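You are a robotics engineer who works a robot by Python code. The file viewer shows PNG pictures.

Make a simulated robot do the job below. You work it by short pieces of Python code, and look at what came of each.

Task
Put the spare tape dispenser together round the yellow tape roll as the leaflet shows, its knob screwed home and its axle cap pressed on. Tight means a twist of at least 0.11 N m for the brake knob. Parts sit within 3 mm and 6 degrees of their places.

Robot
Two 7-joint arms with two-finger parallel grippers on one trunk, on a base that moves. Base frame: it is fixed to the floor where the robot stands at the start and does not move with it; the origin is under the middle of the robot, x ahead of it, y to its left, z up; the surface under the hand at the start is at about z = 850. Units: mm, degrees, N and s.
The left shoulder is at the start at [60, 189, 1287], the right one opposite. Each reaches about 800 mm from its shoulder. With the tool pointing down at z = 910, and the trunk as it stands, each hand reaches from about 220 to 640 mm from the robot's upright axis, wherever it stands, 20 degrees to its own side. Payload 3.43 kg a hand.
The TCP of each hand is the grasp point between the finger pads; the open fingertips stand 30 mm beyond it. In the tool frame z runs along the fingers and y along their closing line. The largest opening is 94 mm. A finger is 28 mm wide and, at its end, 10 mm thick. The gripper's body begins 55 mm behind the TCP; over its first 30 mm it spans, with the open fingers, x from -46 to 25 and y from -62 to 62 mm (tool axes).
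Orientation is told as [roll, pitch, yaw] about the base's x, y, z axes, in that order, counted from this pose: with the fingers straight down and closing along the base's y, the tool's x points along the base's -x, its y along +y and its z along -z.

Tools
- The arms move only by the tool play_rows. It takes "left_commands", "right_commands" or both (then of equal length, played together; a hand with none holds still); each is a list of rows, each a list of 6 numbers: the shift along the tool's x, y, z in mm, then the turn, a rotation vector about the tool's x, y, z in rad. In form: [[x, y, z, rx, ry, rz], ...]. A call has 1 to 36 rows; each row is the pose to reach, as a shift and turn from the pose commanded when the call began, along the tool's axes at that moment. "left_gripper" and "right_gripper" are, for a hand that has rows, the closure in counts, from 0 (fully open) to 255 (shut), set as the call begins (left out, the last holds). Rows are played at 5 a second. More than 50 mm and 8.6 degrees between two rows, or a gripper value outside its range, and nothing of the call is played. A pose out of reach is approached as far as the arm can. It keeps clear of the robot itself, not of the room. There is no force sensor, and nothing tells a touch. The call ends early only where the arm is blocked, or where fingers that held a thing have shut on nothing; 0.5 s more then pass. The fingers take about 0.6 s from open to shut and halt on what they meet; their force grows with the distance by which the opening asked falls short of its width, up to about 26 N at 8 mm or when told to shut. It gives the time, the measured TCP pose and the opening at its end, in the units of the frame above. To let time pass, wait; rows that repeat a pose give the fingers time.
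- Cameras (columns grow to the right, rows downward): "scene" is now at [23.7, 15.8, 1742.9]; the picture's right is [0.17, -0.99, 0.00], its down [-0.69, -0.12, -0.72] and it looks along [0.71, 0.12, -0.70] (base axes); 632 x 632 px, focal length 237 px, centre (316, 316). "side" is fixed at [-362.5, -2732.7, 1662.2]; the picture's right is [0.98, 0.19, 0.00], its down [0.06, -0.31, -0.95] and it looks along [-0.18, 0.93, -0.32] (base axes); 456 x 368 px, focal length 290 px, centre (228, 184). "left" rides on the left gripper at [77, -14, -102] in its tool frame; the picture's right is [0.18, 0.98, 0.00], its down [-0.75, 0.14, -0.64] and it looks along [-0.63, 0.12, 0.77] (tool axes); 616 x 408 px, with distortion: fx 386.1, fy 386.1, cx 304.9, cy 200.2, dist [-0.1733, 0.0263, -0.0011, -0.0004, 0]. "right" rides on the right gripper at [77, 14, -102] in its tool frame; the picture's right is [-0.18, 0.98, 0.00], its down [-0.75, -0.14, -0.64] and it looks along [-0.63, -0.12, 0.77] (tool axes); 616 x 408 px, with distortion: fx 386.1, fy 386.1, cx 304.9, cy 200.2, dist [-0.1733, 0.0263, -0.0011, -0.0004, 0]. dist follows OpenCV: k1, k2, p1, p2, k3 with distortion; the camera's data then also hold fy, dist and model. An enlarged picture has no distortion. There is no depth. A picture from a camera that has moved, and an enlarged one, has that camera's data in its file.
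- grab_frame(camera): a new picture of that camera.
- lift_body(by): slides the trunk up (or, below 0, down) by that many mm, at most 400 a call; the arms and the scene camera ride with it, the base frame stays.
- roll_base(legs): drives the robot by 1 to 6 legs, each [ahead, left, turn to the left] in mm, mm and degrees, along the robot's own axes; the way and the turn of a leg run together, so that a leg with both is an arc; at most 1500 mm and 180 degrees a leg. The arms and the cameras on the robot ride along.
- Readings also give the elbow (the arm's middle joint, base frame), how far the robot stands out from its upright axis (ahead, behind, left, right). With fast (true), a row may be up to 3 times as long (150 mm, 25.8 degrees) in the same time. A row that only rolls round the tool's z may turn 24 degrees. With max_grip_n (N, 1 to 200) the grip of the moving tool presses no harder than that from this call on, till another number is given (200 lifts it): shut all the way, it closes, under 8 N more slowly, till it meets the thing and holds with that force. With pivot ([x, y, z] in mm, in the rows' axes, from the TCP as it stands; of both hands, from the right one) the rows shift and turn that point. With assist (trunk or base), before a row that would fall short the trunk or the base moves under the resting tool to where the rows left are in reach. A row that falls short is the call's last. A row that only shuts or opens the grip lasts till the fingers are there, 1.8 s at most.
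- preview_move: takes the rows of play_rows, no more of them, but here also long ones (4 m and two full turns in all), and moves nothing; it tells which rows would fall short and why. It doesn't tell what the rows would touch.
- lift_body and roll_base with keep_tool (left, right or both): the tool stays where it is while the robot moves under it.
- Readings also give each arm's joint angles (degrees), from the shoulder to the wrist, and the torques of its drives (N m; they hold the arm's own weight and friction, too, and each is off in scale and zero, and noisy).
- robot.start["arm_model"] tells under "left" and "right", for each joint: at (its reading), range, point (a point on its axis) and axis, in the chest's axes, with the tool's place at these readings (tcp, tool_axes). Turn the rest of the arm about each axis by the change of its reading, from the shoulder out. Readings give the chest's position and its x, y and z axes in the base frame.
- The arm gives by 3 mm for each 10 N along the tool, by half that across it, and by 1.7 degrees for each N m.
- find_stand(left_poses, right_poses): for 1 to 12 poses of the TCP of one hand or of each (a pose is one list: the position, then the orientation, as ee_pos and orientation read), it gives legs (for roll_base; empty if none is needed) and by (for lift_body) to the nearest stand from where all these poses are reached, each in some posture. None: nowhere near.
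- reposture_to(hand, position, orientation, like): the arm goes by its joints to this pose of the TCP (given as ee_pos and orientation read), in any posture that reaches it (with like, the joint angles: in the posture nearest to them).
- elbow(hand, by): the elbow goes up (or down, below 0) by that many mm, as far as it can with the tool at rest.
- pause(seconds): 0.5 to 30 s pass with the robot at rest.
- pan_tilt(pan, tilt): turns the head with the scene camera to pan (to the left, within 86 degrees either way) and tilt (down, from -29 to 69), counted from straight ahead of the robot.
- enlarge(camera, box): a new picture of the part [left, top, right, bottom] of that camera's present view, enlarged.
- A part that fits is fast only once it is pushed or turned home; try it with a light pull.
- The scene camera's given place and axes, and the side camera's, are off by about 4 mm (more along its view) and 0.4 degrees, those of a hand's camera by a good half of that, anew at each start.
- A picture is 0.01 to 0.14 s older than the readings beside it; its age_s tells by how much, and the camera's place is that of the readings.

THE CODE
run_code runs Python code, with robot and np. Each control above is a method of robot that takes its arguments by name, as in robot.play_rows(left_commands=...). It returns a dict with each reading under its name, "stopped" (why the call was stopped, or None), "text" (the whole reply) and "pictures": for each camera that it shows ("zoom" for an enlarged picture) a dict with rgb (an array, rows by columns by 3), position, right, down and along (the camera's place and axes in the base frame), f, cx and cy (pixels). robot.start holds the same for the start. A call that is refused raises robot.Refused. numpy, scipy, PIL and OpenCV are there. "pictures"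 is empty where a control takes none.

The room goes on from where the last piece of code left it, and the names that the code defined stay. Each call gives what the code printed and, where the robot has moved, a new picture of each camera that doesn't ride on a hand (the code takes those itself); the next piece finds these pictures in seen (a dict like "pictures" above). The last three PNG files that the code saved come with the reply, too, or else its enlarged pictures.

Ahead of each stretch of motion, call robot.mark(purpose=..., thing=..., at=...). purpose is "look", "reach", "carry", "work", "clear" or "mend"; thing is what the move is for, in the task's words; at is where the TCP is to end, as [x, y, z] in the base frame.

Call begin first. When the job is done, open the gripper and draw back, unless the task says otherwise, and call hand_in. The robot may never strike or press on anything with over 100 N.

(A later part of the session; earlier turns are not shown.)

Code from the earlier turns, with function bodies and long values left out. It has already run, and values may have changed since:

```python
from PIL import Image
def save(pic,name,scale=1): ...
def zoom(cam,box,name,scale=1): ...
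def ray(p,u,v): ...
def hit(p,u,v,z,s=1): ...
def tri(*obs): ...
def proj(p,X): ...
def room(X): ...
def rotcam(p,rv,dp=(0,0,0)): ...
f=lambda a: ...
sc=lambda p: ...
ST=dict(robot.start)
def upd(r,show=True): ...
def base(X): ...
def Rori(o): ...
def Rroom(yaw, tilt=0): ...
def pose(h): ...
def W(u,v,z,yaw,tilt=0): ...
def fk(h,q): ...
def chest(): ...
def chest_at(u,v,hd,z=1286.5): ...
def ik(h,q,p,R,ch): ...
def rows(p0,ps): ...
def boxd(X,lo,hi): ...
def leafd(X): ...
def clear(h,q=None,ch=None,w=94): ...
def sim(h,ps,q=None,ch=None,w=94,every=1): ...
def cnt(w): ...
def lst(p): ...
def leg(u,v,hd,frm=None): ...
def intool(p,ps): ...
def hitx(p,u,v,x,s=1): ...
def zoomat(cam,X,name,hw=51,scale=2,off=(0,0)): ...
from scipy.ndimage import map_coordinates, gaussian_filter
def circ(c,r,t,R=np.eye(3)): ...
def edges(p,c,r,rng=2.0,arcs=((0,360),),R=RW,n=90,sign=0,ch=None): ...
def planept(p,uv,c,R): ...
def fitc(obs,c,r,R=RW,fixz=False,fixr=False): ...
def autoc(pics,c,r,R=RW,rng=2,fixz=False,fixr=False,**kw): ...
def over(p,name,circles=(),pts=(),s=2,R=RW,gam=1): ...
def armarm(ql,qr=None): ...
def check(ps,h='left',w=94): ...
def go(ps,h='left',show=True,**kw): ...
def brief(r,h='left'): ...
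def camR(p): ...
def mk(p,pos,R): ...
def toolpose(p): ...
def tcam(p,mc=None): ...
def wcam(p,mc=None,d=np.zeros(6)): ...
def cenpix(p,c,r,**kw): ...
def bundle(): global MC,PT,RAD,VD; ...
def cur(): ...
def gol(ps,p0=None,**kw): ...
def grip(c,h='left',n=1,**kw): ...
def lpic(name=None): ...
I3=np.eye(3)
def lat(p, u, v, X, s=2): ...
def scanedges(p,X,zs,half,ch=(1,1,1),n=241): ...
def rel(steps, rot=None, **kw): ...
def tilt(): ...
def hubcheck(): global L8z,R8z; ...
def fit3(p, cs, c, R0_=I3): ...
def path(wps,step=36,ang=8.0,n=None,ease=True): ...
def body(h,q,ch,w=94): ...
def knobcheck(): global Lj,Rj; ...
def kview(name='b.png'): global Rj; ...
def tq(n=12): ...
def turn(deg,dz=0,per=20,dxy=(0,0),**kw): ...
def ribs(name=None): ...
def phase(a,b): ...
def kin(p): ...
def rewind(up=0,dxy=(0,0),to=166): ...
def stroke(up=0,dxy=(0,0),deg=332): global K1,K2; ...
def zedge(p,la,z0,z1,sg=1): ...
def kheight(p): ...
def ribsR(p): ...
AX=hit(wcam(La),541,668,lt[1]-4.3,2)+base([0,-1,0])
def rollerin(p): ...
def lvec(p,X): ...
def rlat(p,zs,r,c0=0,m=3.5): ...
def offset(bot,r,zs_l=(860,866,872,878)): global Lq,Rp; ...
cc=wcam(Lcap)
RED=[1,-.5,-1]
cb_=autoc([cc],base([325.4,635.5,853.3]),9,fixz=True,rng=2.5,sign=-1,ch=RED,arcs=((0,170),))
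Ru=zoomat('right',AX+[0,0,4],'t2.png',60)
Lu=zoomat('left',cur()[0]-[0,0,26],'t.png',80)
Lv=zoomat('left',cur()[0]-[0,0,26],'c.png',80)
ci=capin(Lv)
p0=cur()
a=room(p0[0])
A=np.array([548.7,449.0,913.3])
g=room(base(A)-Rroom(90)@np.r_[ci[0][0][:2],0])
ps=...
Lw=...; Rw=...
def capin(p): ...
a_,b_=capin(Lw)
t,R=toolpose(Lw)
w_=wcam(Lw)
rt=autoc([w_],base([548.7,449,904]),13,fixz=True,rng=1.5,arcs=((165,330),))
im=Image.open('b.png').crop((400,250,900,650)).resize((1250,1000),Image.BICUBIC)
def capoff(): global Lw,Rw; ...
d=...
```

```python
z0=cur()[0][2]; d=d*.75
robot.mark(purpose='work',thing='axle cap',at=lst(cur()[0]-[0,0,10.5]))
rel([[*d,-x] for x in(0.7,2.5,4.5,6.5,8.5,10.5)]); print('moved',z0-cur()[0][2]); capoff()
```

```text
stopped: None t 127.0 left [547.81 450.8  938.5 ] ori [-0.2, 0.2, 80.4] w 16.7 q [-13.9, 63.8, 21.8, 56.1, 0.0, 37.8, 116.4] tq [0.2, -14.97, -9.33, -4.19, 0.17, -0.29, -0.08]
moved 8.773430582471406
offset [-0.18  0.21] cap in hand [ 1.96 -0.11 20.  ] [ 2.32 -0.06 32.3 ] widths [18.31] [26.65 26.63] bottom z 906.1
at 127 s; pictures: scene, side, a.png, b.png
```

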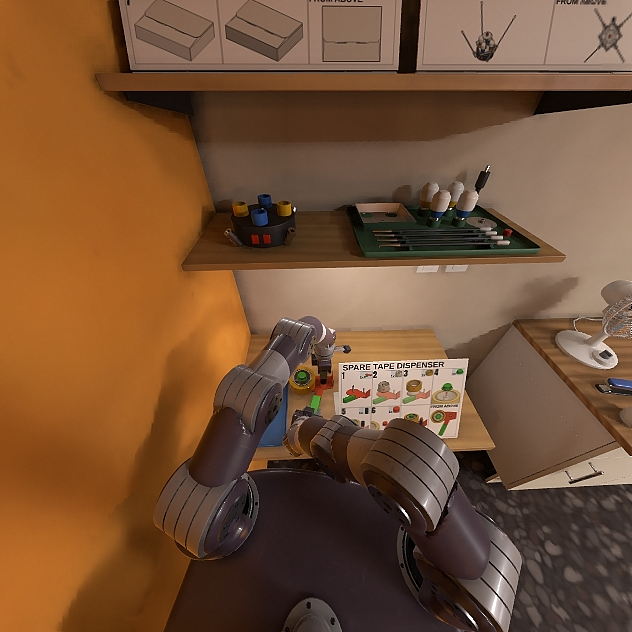

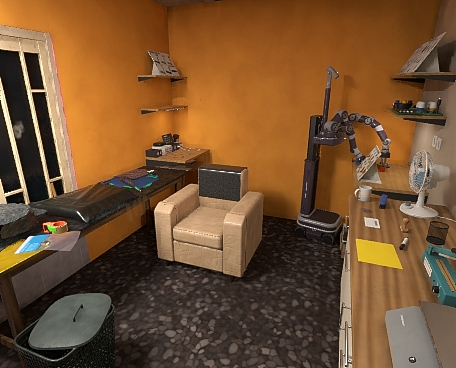

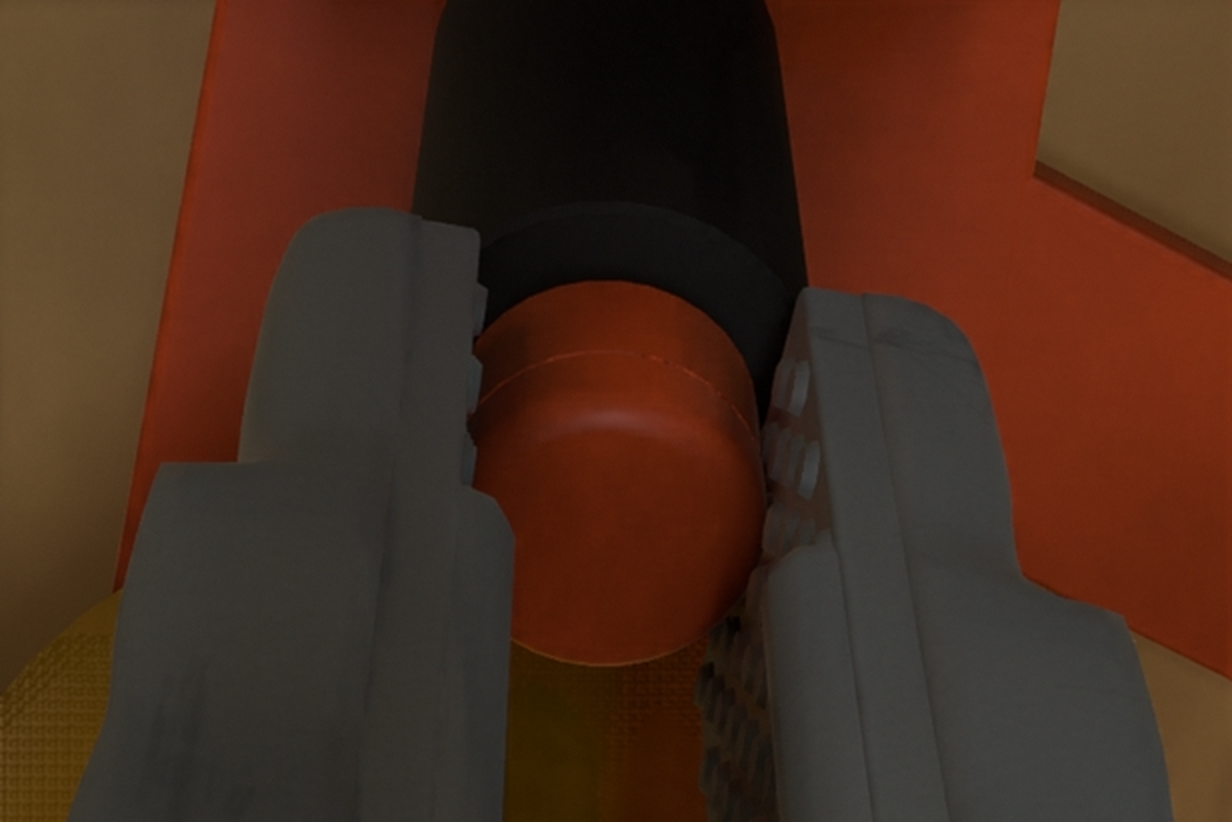

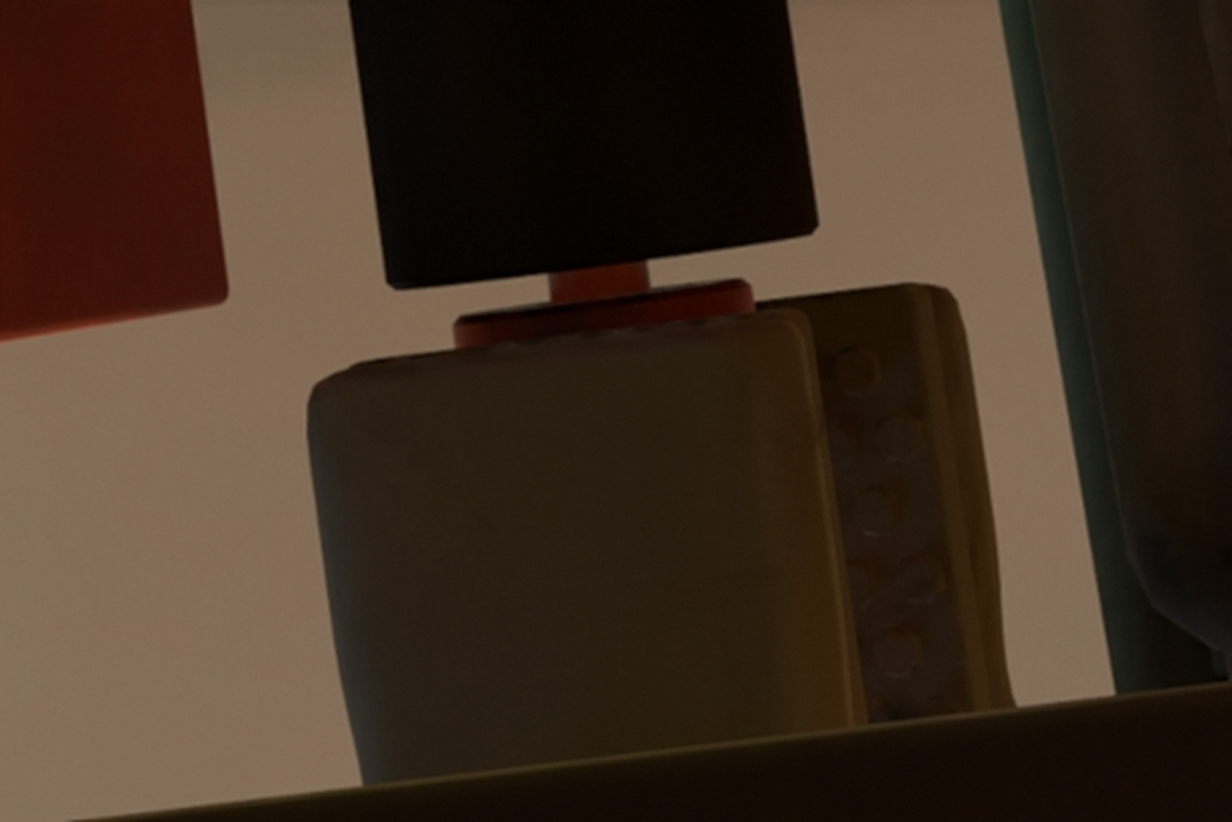

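```python
def gap(p):
    o=np.array(p['position']);h=AX[:2]-o[:2];h/=np.linalg.norm(h);l=np.array([-h[1],h[0]]); zs=np.arange(905,913,0.02); im=gaussian_filter(p['rgb'][...,1].astype(float),.5); out=[]
    for la in(-6,6.5):
        uv=proj(p,np.c_[np.tile(AX[:2]+la*l,(len(zs),1)),zs]); v=map_coordinates(im,[uv[:,1]-.5,uv[:,0]-.5],order=2); g=np.gradient(v); out.append((round(zs[g.argmax()],2),round(zs[g.argmin()]-zs[g.argmax()],2)))
    return np.array(out).ravel()
print('gap',gap(Rw)); z0=cur()[0][2]
rel([[0,0,-x] for x in(2,4,6,7)]); print('moved',z0-cur()[0][2])
Lw=zoomat('left',cur()[0]-[0,0,34],'a.png',90); Rw=zoomat('right',AX+[0,0,3],'b.png',51); print('gap',gap(Rw),capin(Lw))
```

```text
gap [907.56   1.84 907.5    1.96]
stopped: None t 127.9 left [548.91 451.49 937.1 ] ori [-0.1, 0.2, 80.4] w 16.7 q [-13.9, 64.6, 21.5, 55.5, 0.1, 38.1, 116.3] tq [-0.07, -9.11, -6.39, -3.36, 0.08, -0.95, -0.04]
moved 0.9980283003376371
gap [907.58   0.62 907.5    0.7 ] ((array([ 1.94, -0.08, 20.  ]), 8.8, 0.04776592768904653), (array([ 2.29, -0.03, 32.3 ]), 8.9, 0.02742034882404365))
at 128 s; pictures: scene, side, a.png, b.png
```

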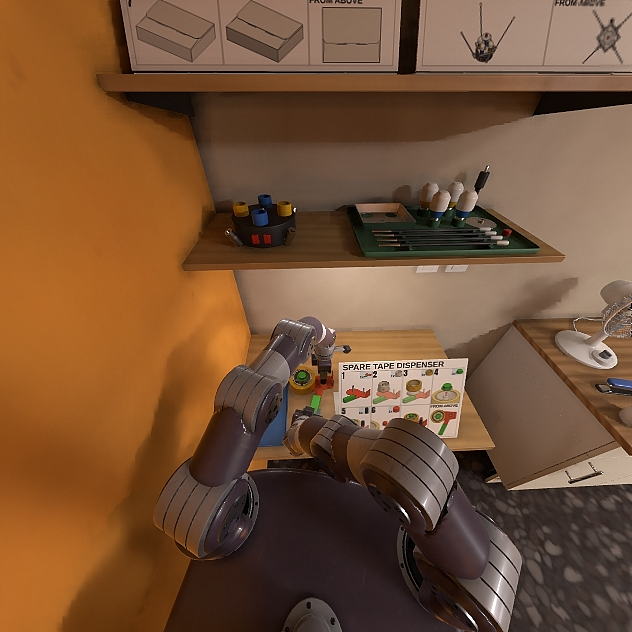

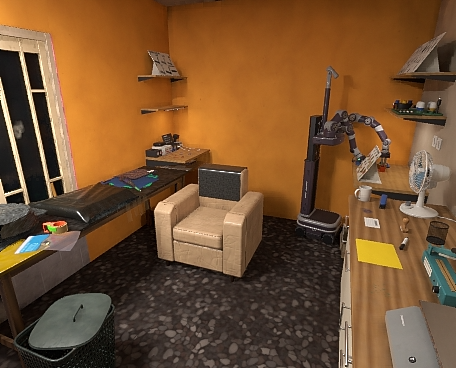

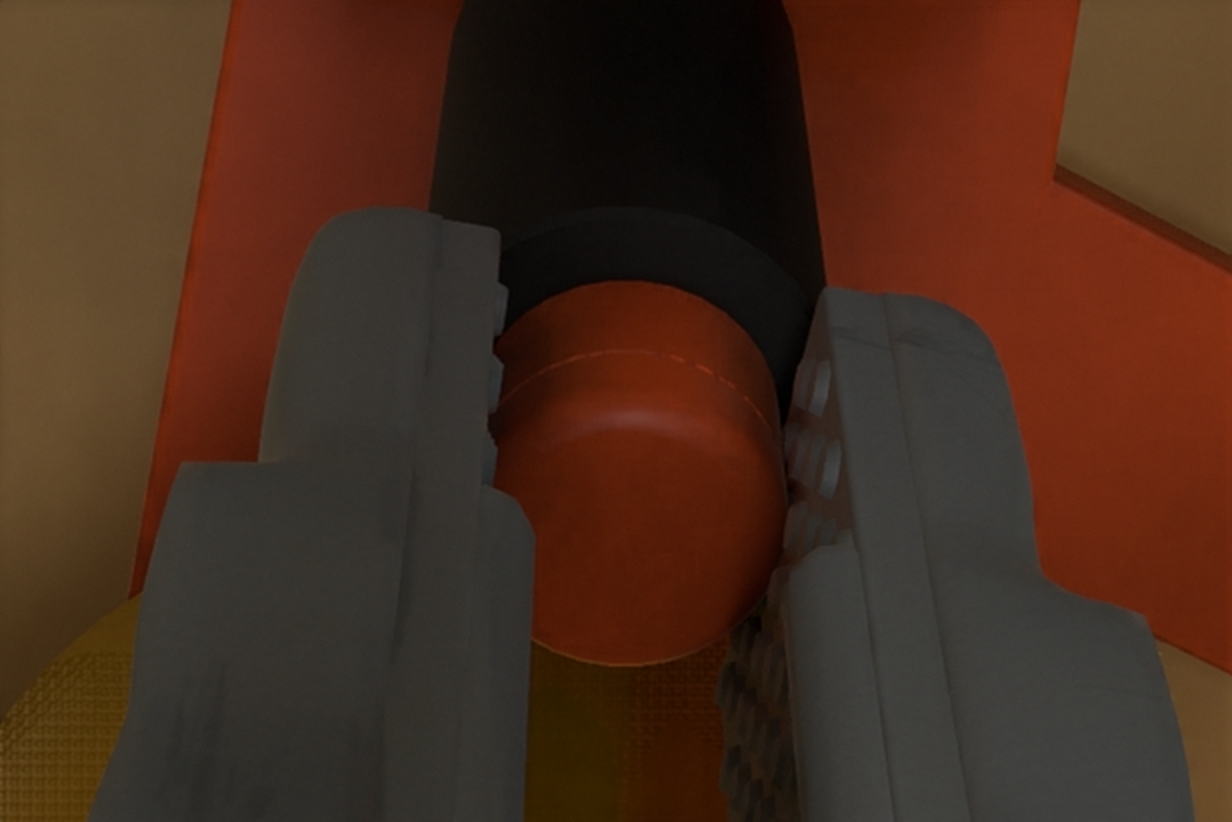

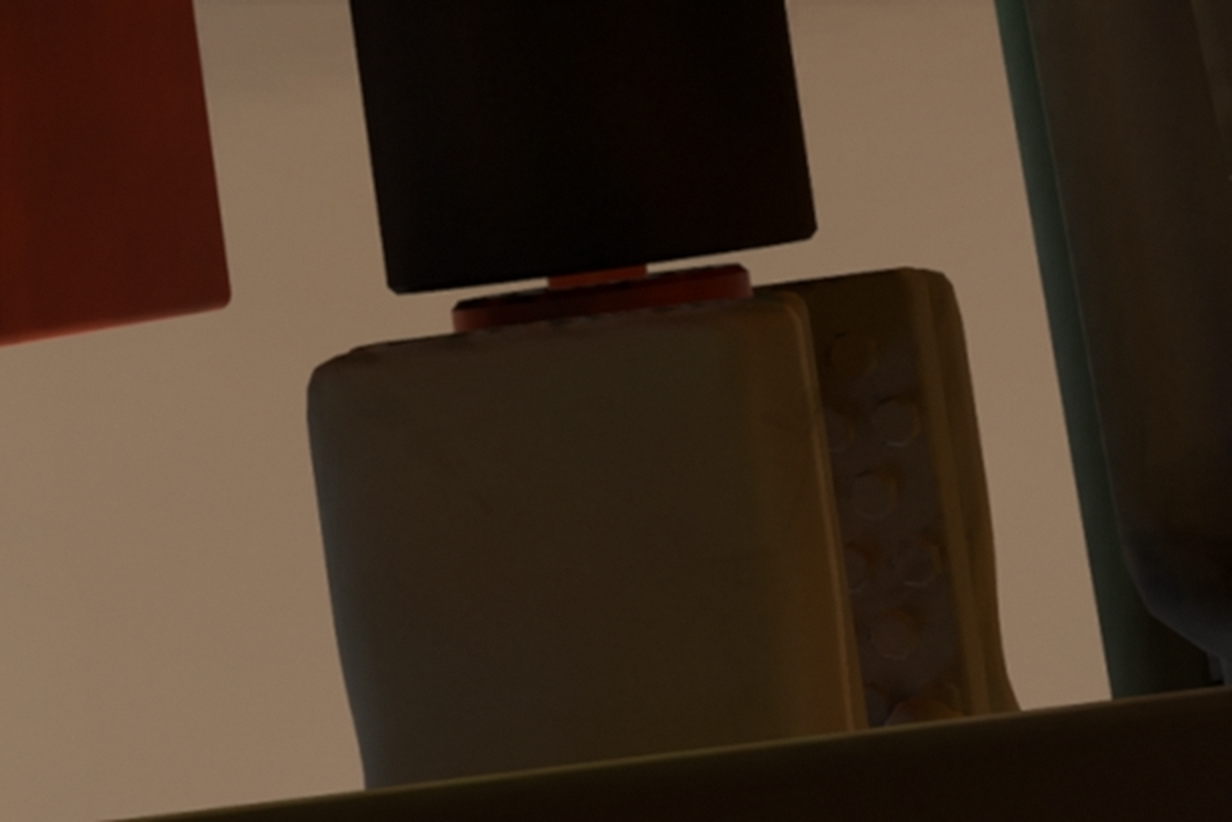

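```python
rel([[0,0,-2],[0,0,-4]])
Rw=zoomat('right',AX+[0,0,3],'a.png',51); g1=gap(Rw); print('pressed gap',g1,room(cur()[0]))
rel([[0,0,x] for x in(4,8,11,13,13.8)])
Rw=zoomat('right',AX+[0,0,3],'b.png',51); print('pulled gap',gap(Rw),room(cur()[0]),ST['right_joint torques'])
Lw=zoomat('left',cur()[0]-[0,0,34],'c.png',90); print(capin(Lw))
```

```text
stopped: None t 128.7 left [548.55 450.62 934.7 ] ori [-0.1, 0.2, 80.4] w 16.7 q [-13.9, 65.2, 21.3, 55.0, 0.1, 38.3, 116.2] tq [-0.78, -7.57, -5.24, -2.77, 0.01, -1.23, 0.01]
pressed gap [908.36   3.18 908.36   0.38] [548.27 451.05 934.86]
stopped: None t 130.0 left [548.52 450.21 939.3 ] ori [-0.2, 0.1, 80.4] w 16.7 q [-14.0, 63.6, 21.8, 56.2, -0.1, 37.9, 116.5] tq [0.18, -15.6, -10.7, -5.1, 0.1, -0.03, 0.0]
pulled gap [908.34   4.4  908.3    4.42] [547.99 450.07 940.1 ] [0.04, -11.6, -6.28, -2.21, -0.18, 0.69, 0.15]
((array([ 3.33,  1.  , 20.  ]), 8.8, 0.537806611682262), (array([ 0.84,  0.24, 32.3 ]), 8.9, 0.03396795710524447))
at 130 s; pictures: scene, side, a.png, b.png, c.png
```

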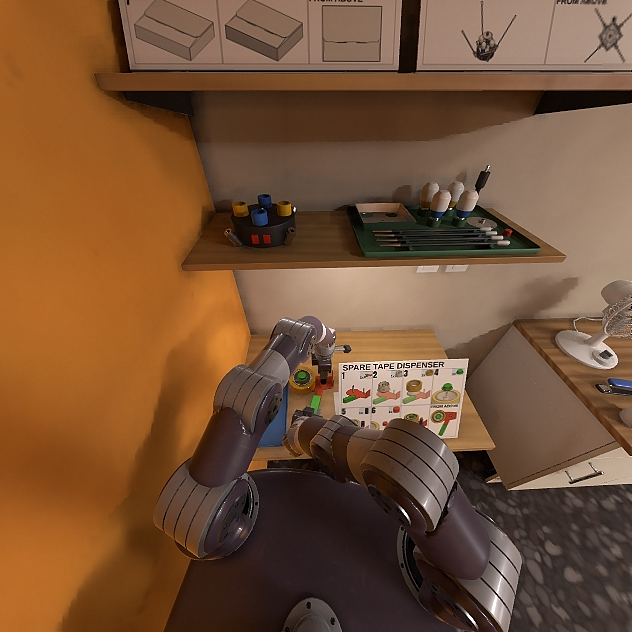

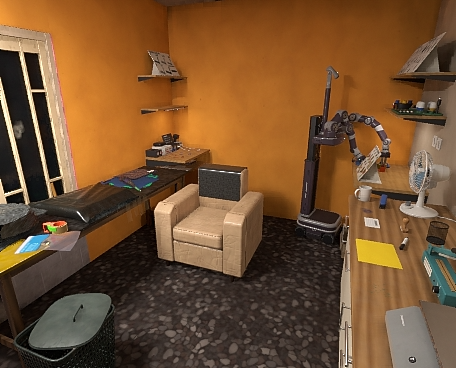

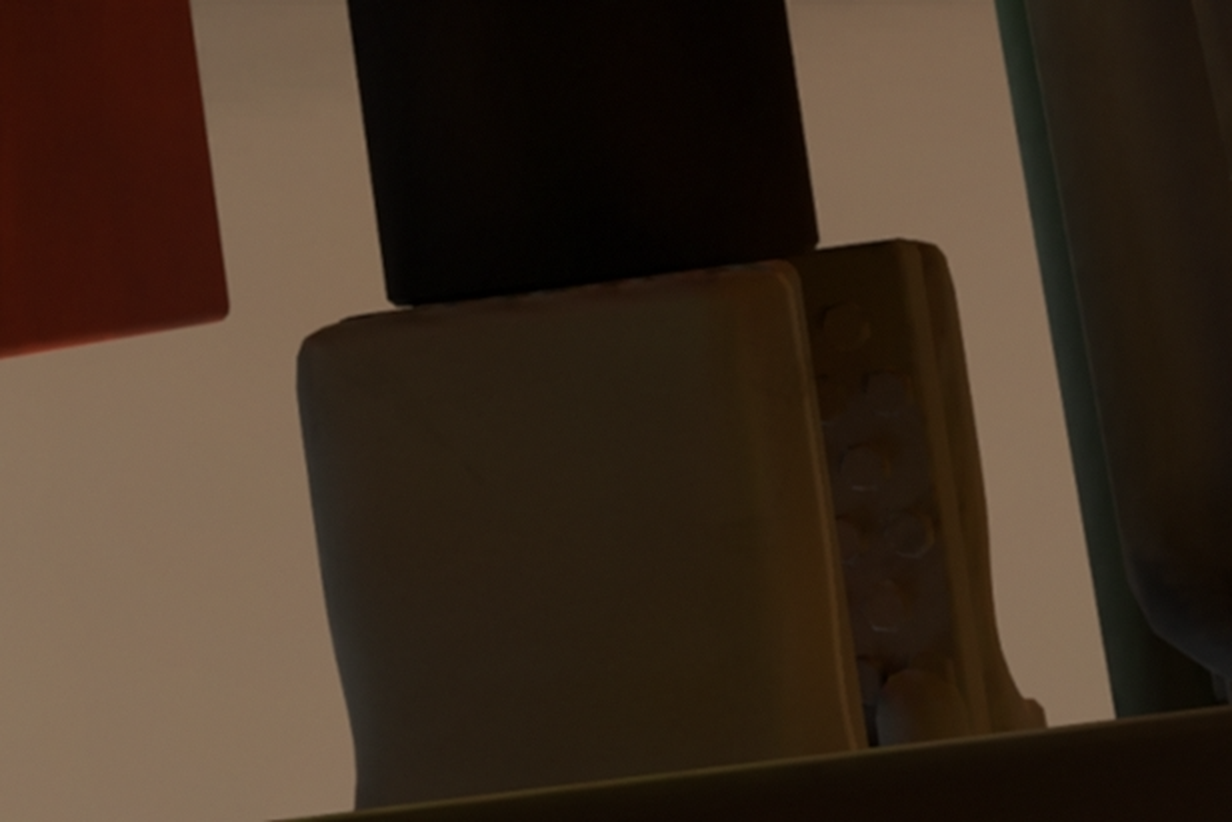

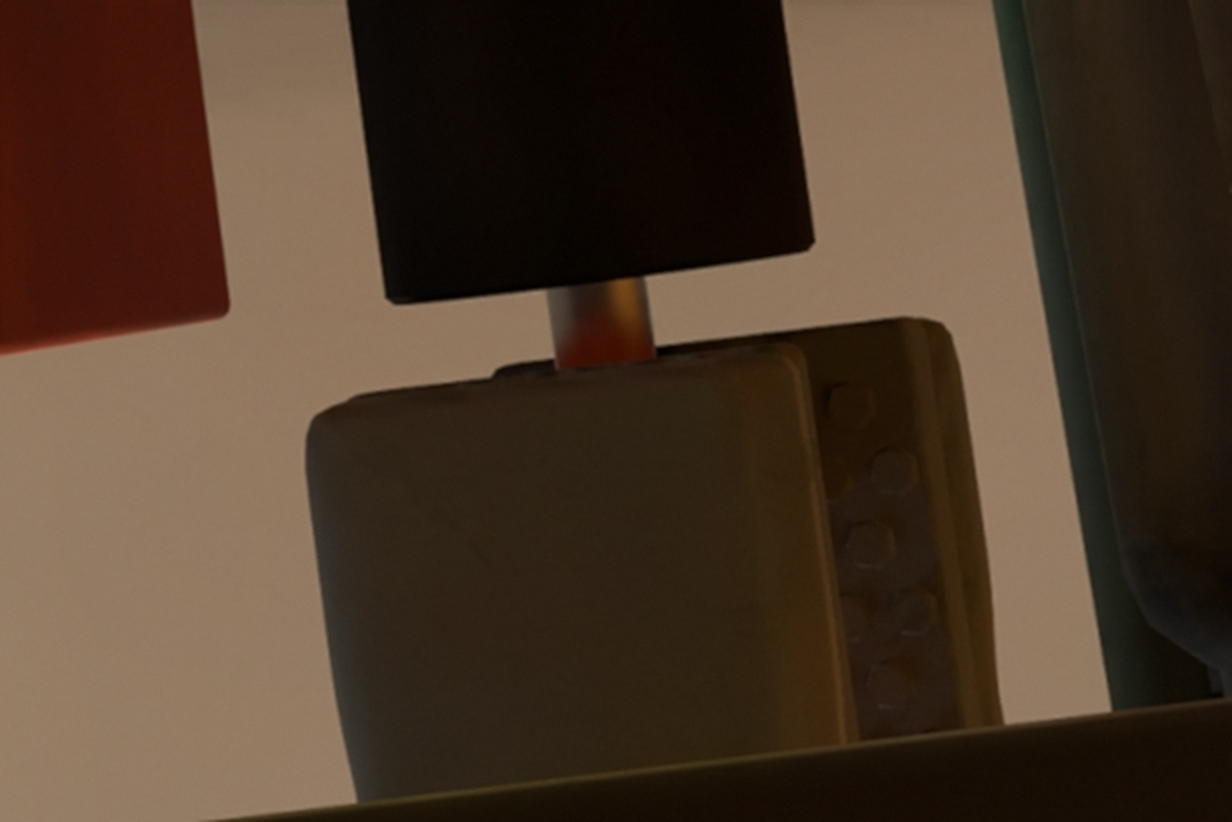

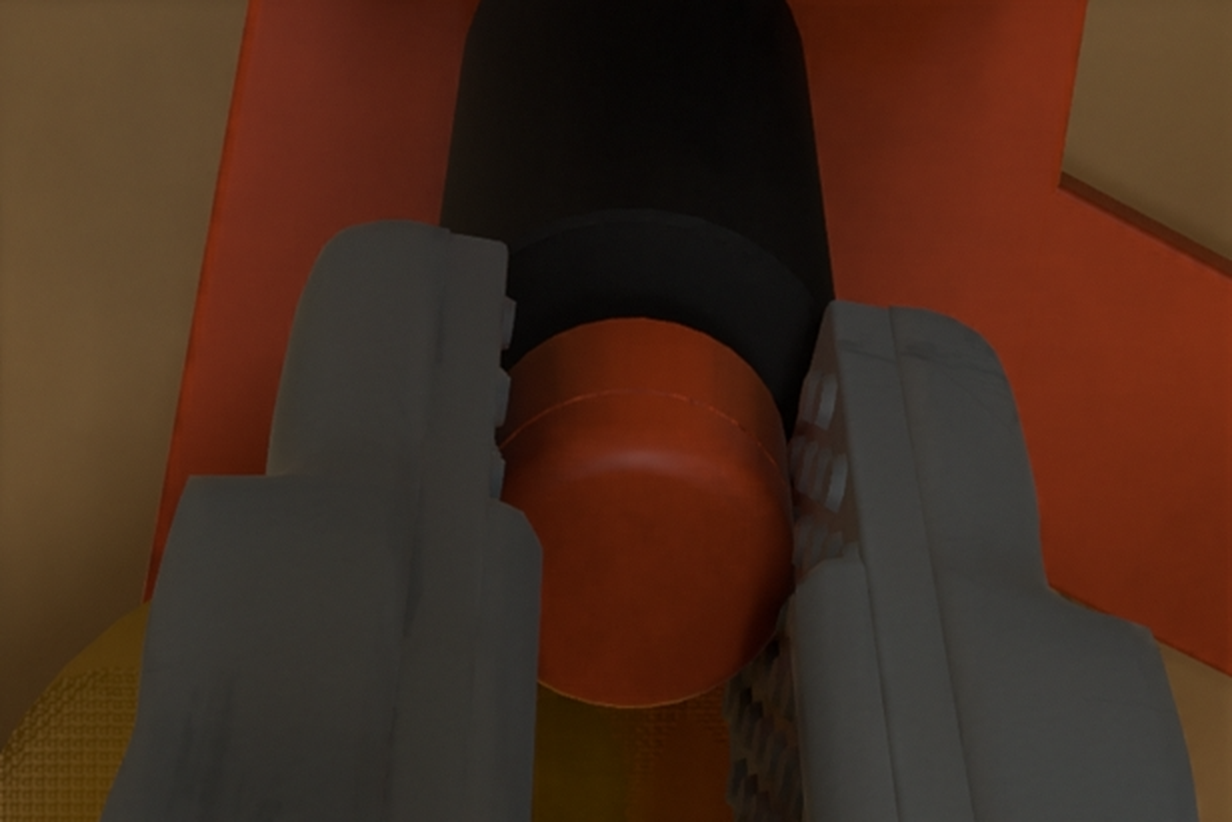

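```python
for zz in(860.3,861.3,862.3):
    s_=autoc([cc],np.r_[cb_[0][:2],zz],8.9,fixz=True,fixr=True,rng=1.0,sign=-1,ch=[1,0,0],arcs=((10,150),)); print('seam',room(s_[0]),s_[2],'bottom',room(cb_[0]))
robot.mark(purpose='mend',thing='axle cap',at=lst(cur()[0]+[0,0,6]))
rel([[0.2,0.4,x] for x in(4,10,16,16,11,7,6)])
def capin(p):
    T=tcam(p); a=autoc([T],np.array([2.1,0,17.1]),8.8,R=I3,fixz=True,fixr=True,rng=1.3,sign=-1,ch=[1,-1,0],arcs=((105,200),)); b=autoc([T],np.array([2.2,0,29.4]),8.9,R=I3,fixz=True,fixr=True,rng=1.3,sign=-1,ch=[1,0,0],arcs=((-60,60),)); return a,b
Lw=zoomat('left',cur()[0]-[0,0,34],'a.png',90); Rw=zoomat('right',AX+[0,0,3],'b.png',51)
a_,b_=capin(Lw); t,R=toolpose(Lw); w_=wcam(Lw); CB=t+R@b_[0]
rt=autoc([w_],base([549,448.5,904]),12.9,fixz=True,fixr=True,rng=1.5,arcs=((175,325),)); print(a_,b_,'roller-cap',room(rt[0]-CB))
```

```text
seam [325.63 635.43 860.3 ] 0.04077645778874306 bottom [325.78 636.07 853.3 ]
seam [325.71 635.99 861.3 ] 0.037172615682371735 bottom [325.78 636.07 853.3 ]
seam [325.77 636.55 862.3 ] 0.03066283664818137 bottom [325.78 636.07 853.3 ]
stopped: None t 131.7 left [549.12 451.42 947.4 ] ori [-0.1, 0.1, 80.5] w 16.7 q [-13.9, 62.6, 21.9, 56.9, -0.1, 38.3, 116.4] tq [-0.09, -16.27, -10.34, -4.73, 0.12, -0.2, -0.04]
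(array([ 2. , -0.2, 17.1]), 8.8, 0.040354311736932935) (array([ 2.31, -0.09, 29.4 ]), 8.9, 0.004579861875336988) roller-cap [ -0.53  -0.27 -13.5 ]
at 132 s; pictures: scene, side, a.png, b.png
```

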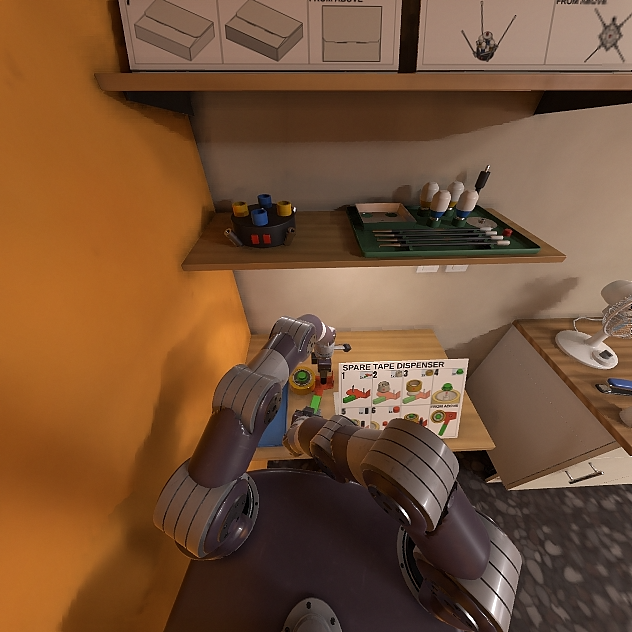

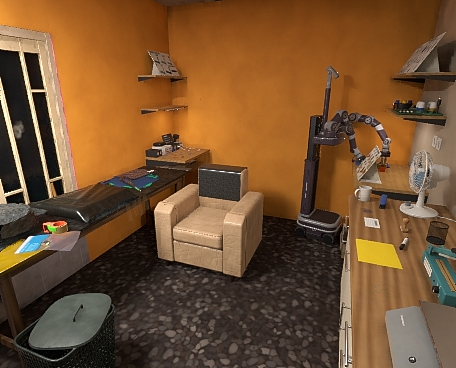

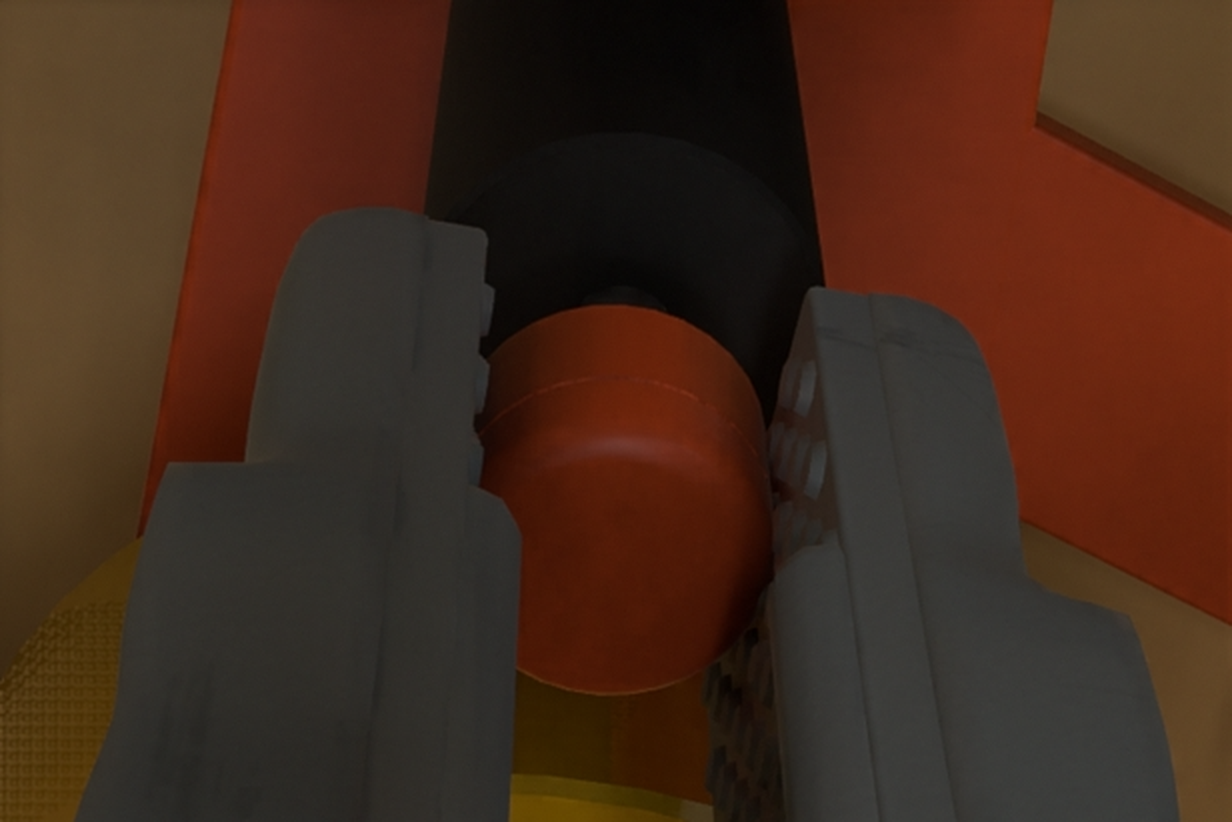

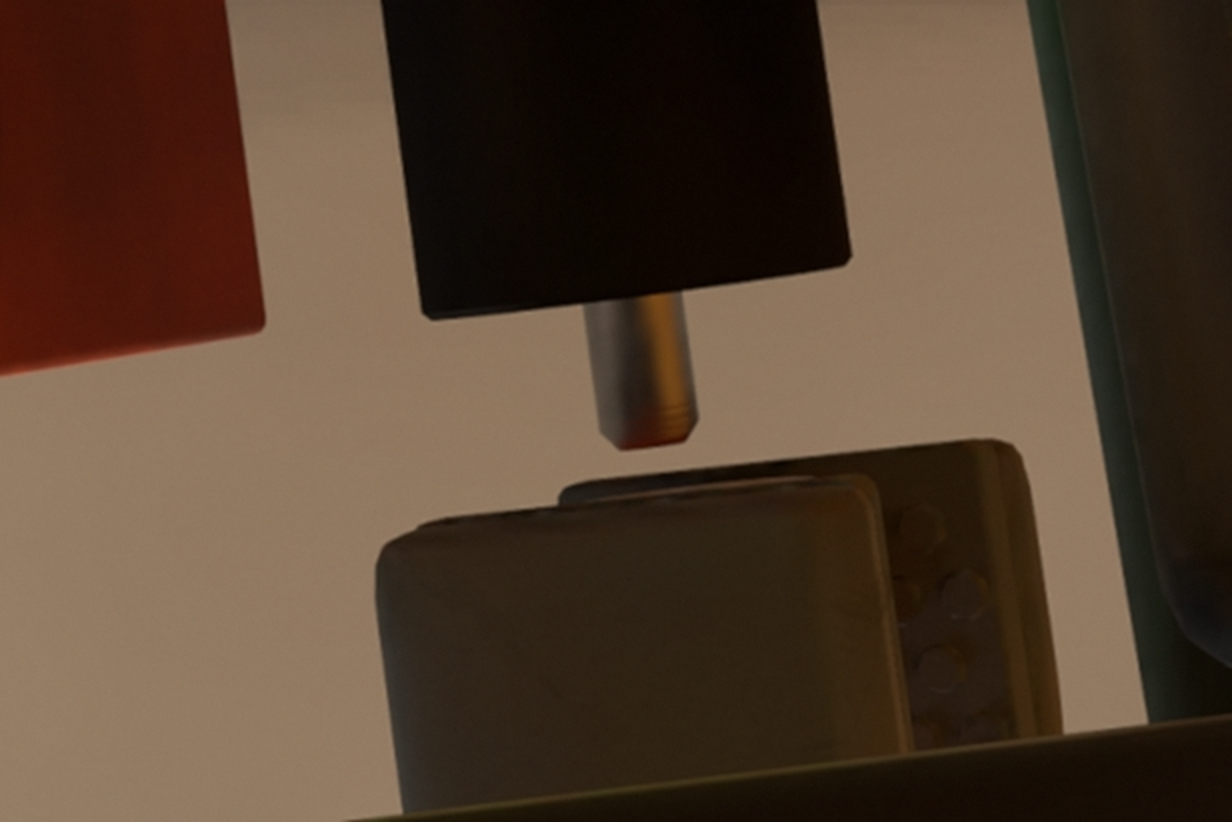

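```python
def state(n1='t.png',n2='t2.png'):
    global Lw,Rw
    Lw=zoomat('left',cur()[0]-[0,0,34],n1,90); Rw=zoomat('right',AX+[0,0,3],n2,51); a_,b_=capin(Lw)
    o=np.array(Rw['position']);h=AX[:2]-o[:2];h/=np.linalg.norm(h);l=np.array([-h[1],h[0]]); im=gaussian_filter(Rw['rgb'][...,1].astype(float),.6)
    def ed(la,z0,z1,sg):
        zs=np.arange(z0,z1,.02);uv=proj(Rw,np.c_[np.tile(AX[:2]+la*l,(len(zs),1)),zs]); return zs[(sg*np.gradient(map_coordinates(im,[uv[:,1]-.5,uv[:,0]-.5],order=2))).argmax()]
    print('tip over end plate',round(ed(17,904,922,-1)-ed(-27,903,912,1),2),'cap in hand x',b_[0][0].round(2),'z',cur()[0][2].round(1))
robot.mark(purpose='work',thing='axle cap',at=lst(cur()[0]-[0,0,11]))
state()
rel([[-0.45,-0.4,-x] for x in(1.5,4,7,10,12,13.5)]); state()
rel([[0,0,-x] for x in(2,4,5.2)]); state('a.png','b.png')
```

```text
tip over end plate 11.44 cap in hand x 2.31 z 946.9
stopped: None t 133.1 left [548.75 451.26 935.1 ] ori [-0.4, 0.1, 80.5] w 16.7 q [-14.0, 64.4, 21.8, 55.7, -0.2, 37.6, 116.6] tq [-0.98, -11.93, -8.28, -3.74, 0.33, -0.25, -0.07]
tip over end plate 1.18 cap in hand x 2.29 z 935.6
stopped: None t 133.9 left [548.73 450.75 934.9 ] ori [-0.2, 0.0, 80.4] w 16.7 q [-13.9, 65.1, 21.4, 55.0, 0.0, 38.3, 116.3] tq [0.41, -7.58, -5.98, -3.06, 0.09, -1.12, -0.08]
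tip over end plate 0.12 cap in hand x 2.28 z 934.9
at 134 s; pictures: scene, side, t2.png, a.png, b.png
```

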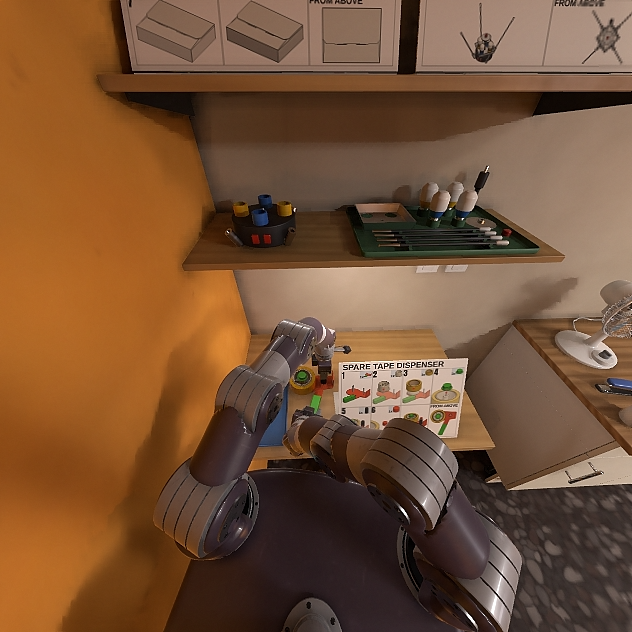

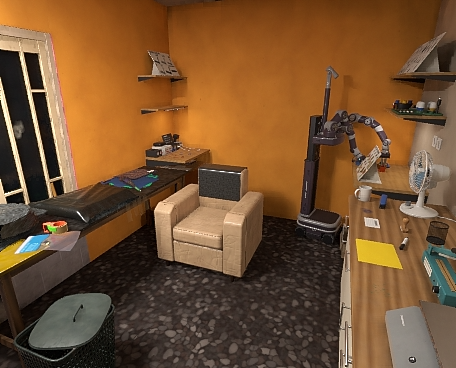

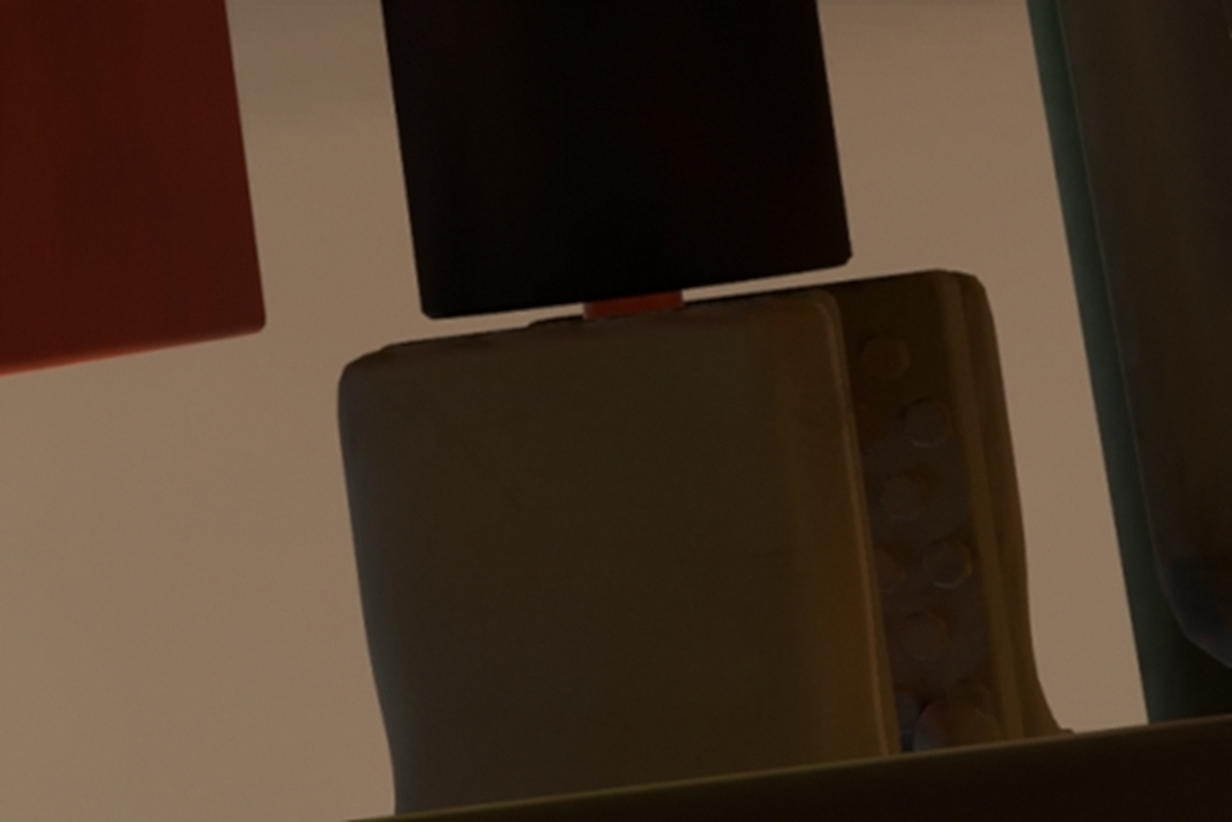

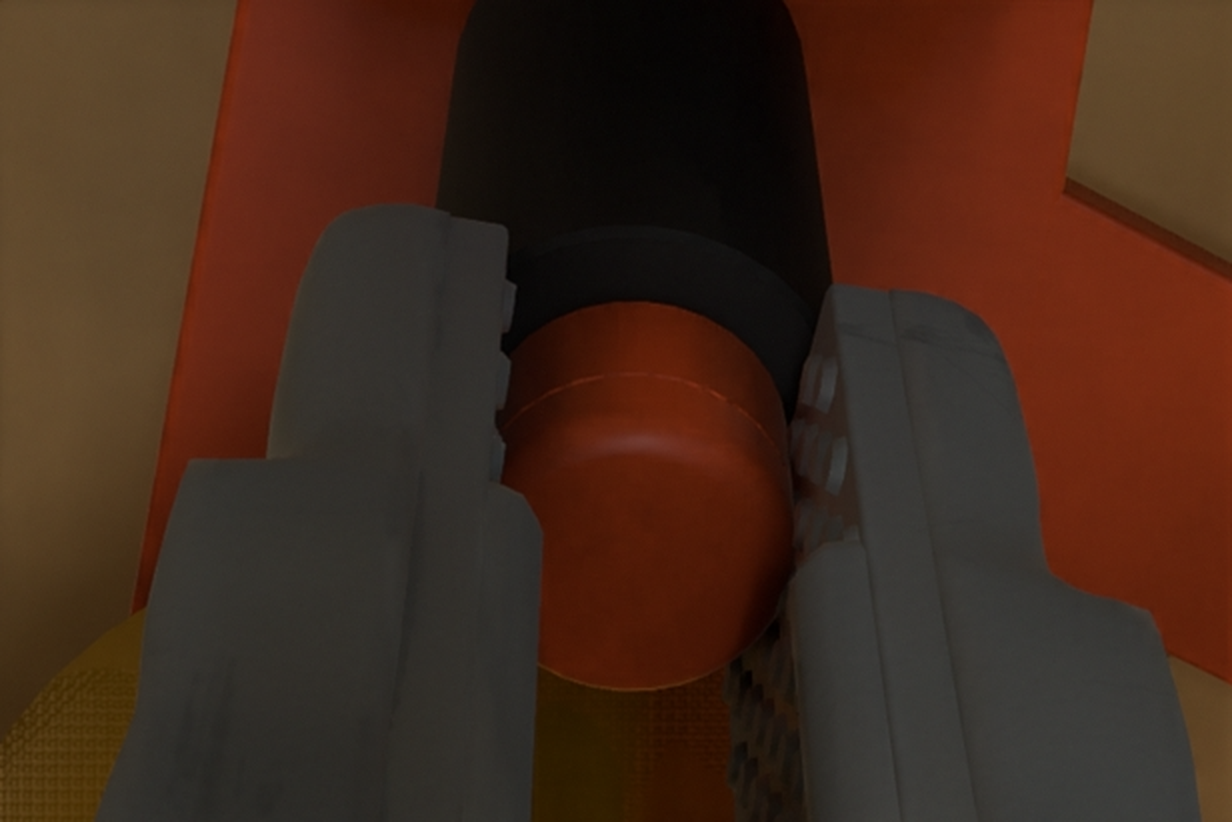

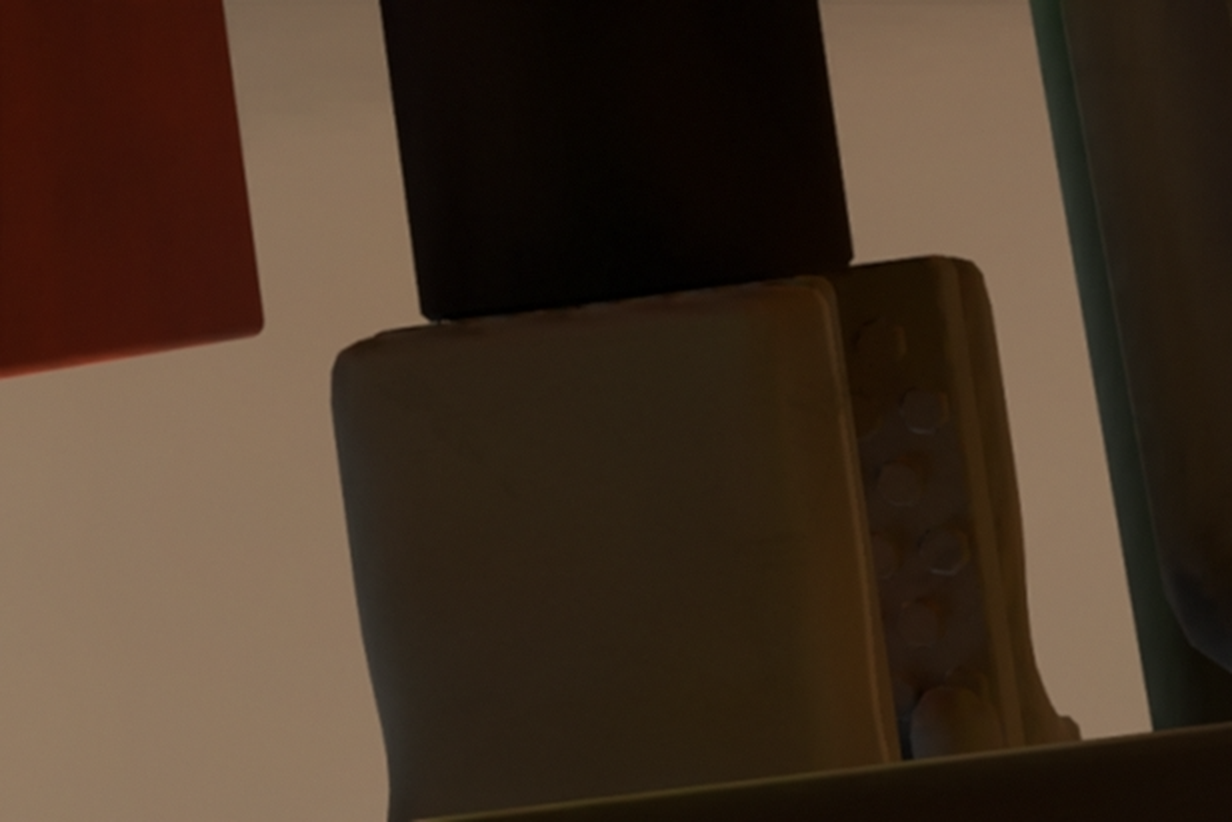

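```python
rel([[0,0,x] for x in(2,4,6,6.3)],left_gripper=255,max_grip_n=2); state()
rel([[0,0,x] for x in(1,2,3,4,4.5)])
Lw=zoomat('left',cur()[0]-[0,0,34],'a.png',90); Rw=zoomat('right',AX+[0,0,3],'b.png',51); print('gap',gap(Rw))
```

```text
stopped: None t 135.2 left [548.81 450.86 935.  ] ori [0.0, 0.2, 80.6] w 17.3 q [-13.9, 64.7, 21.6, 55.4, 0.2, 38.1, 116.2] tq [0.35, -13.41, -9.77, -4.58, -0.16, -0.22, -0.07]
tip over end plate -0.02 cap in hand x 2.25 z 935.4
stopped: None t 136.5 left [549.47 451.18 935.8 ] ori [0.0, 0.2, 80.5] w 17.5 q [-13.9, 64.2, 21.7, 55.8, 0.2, 38.1, 116.2] tq [-0.19, -18.36, -12.3, -6.01, 0.08, -0.17, -0.03]
gap [910.74   0.36 910.96  -3.92]
at 137 s; pictures: scene, side, t2.png, a.png, b.png
```

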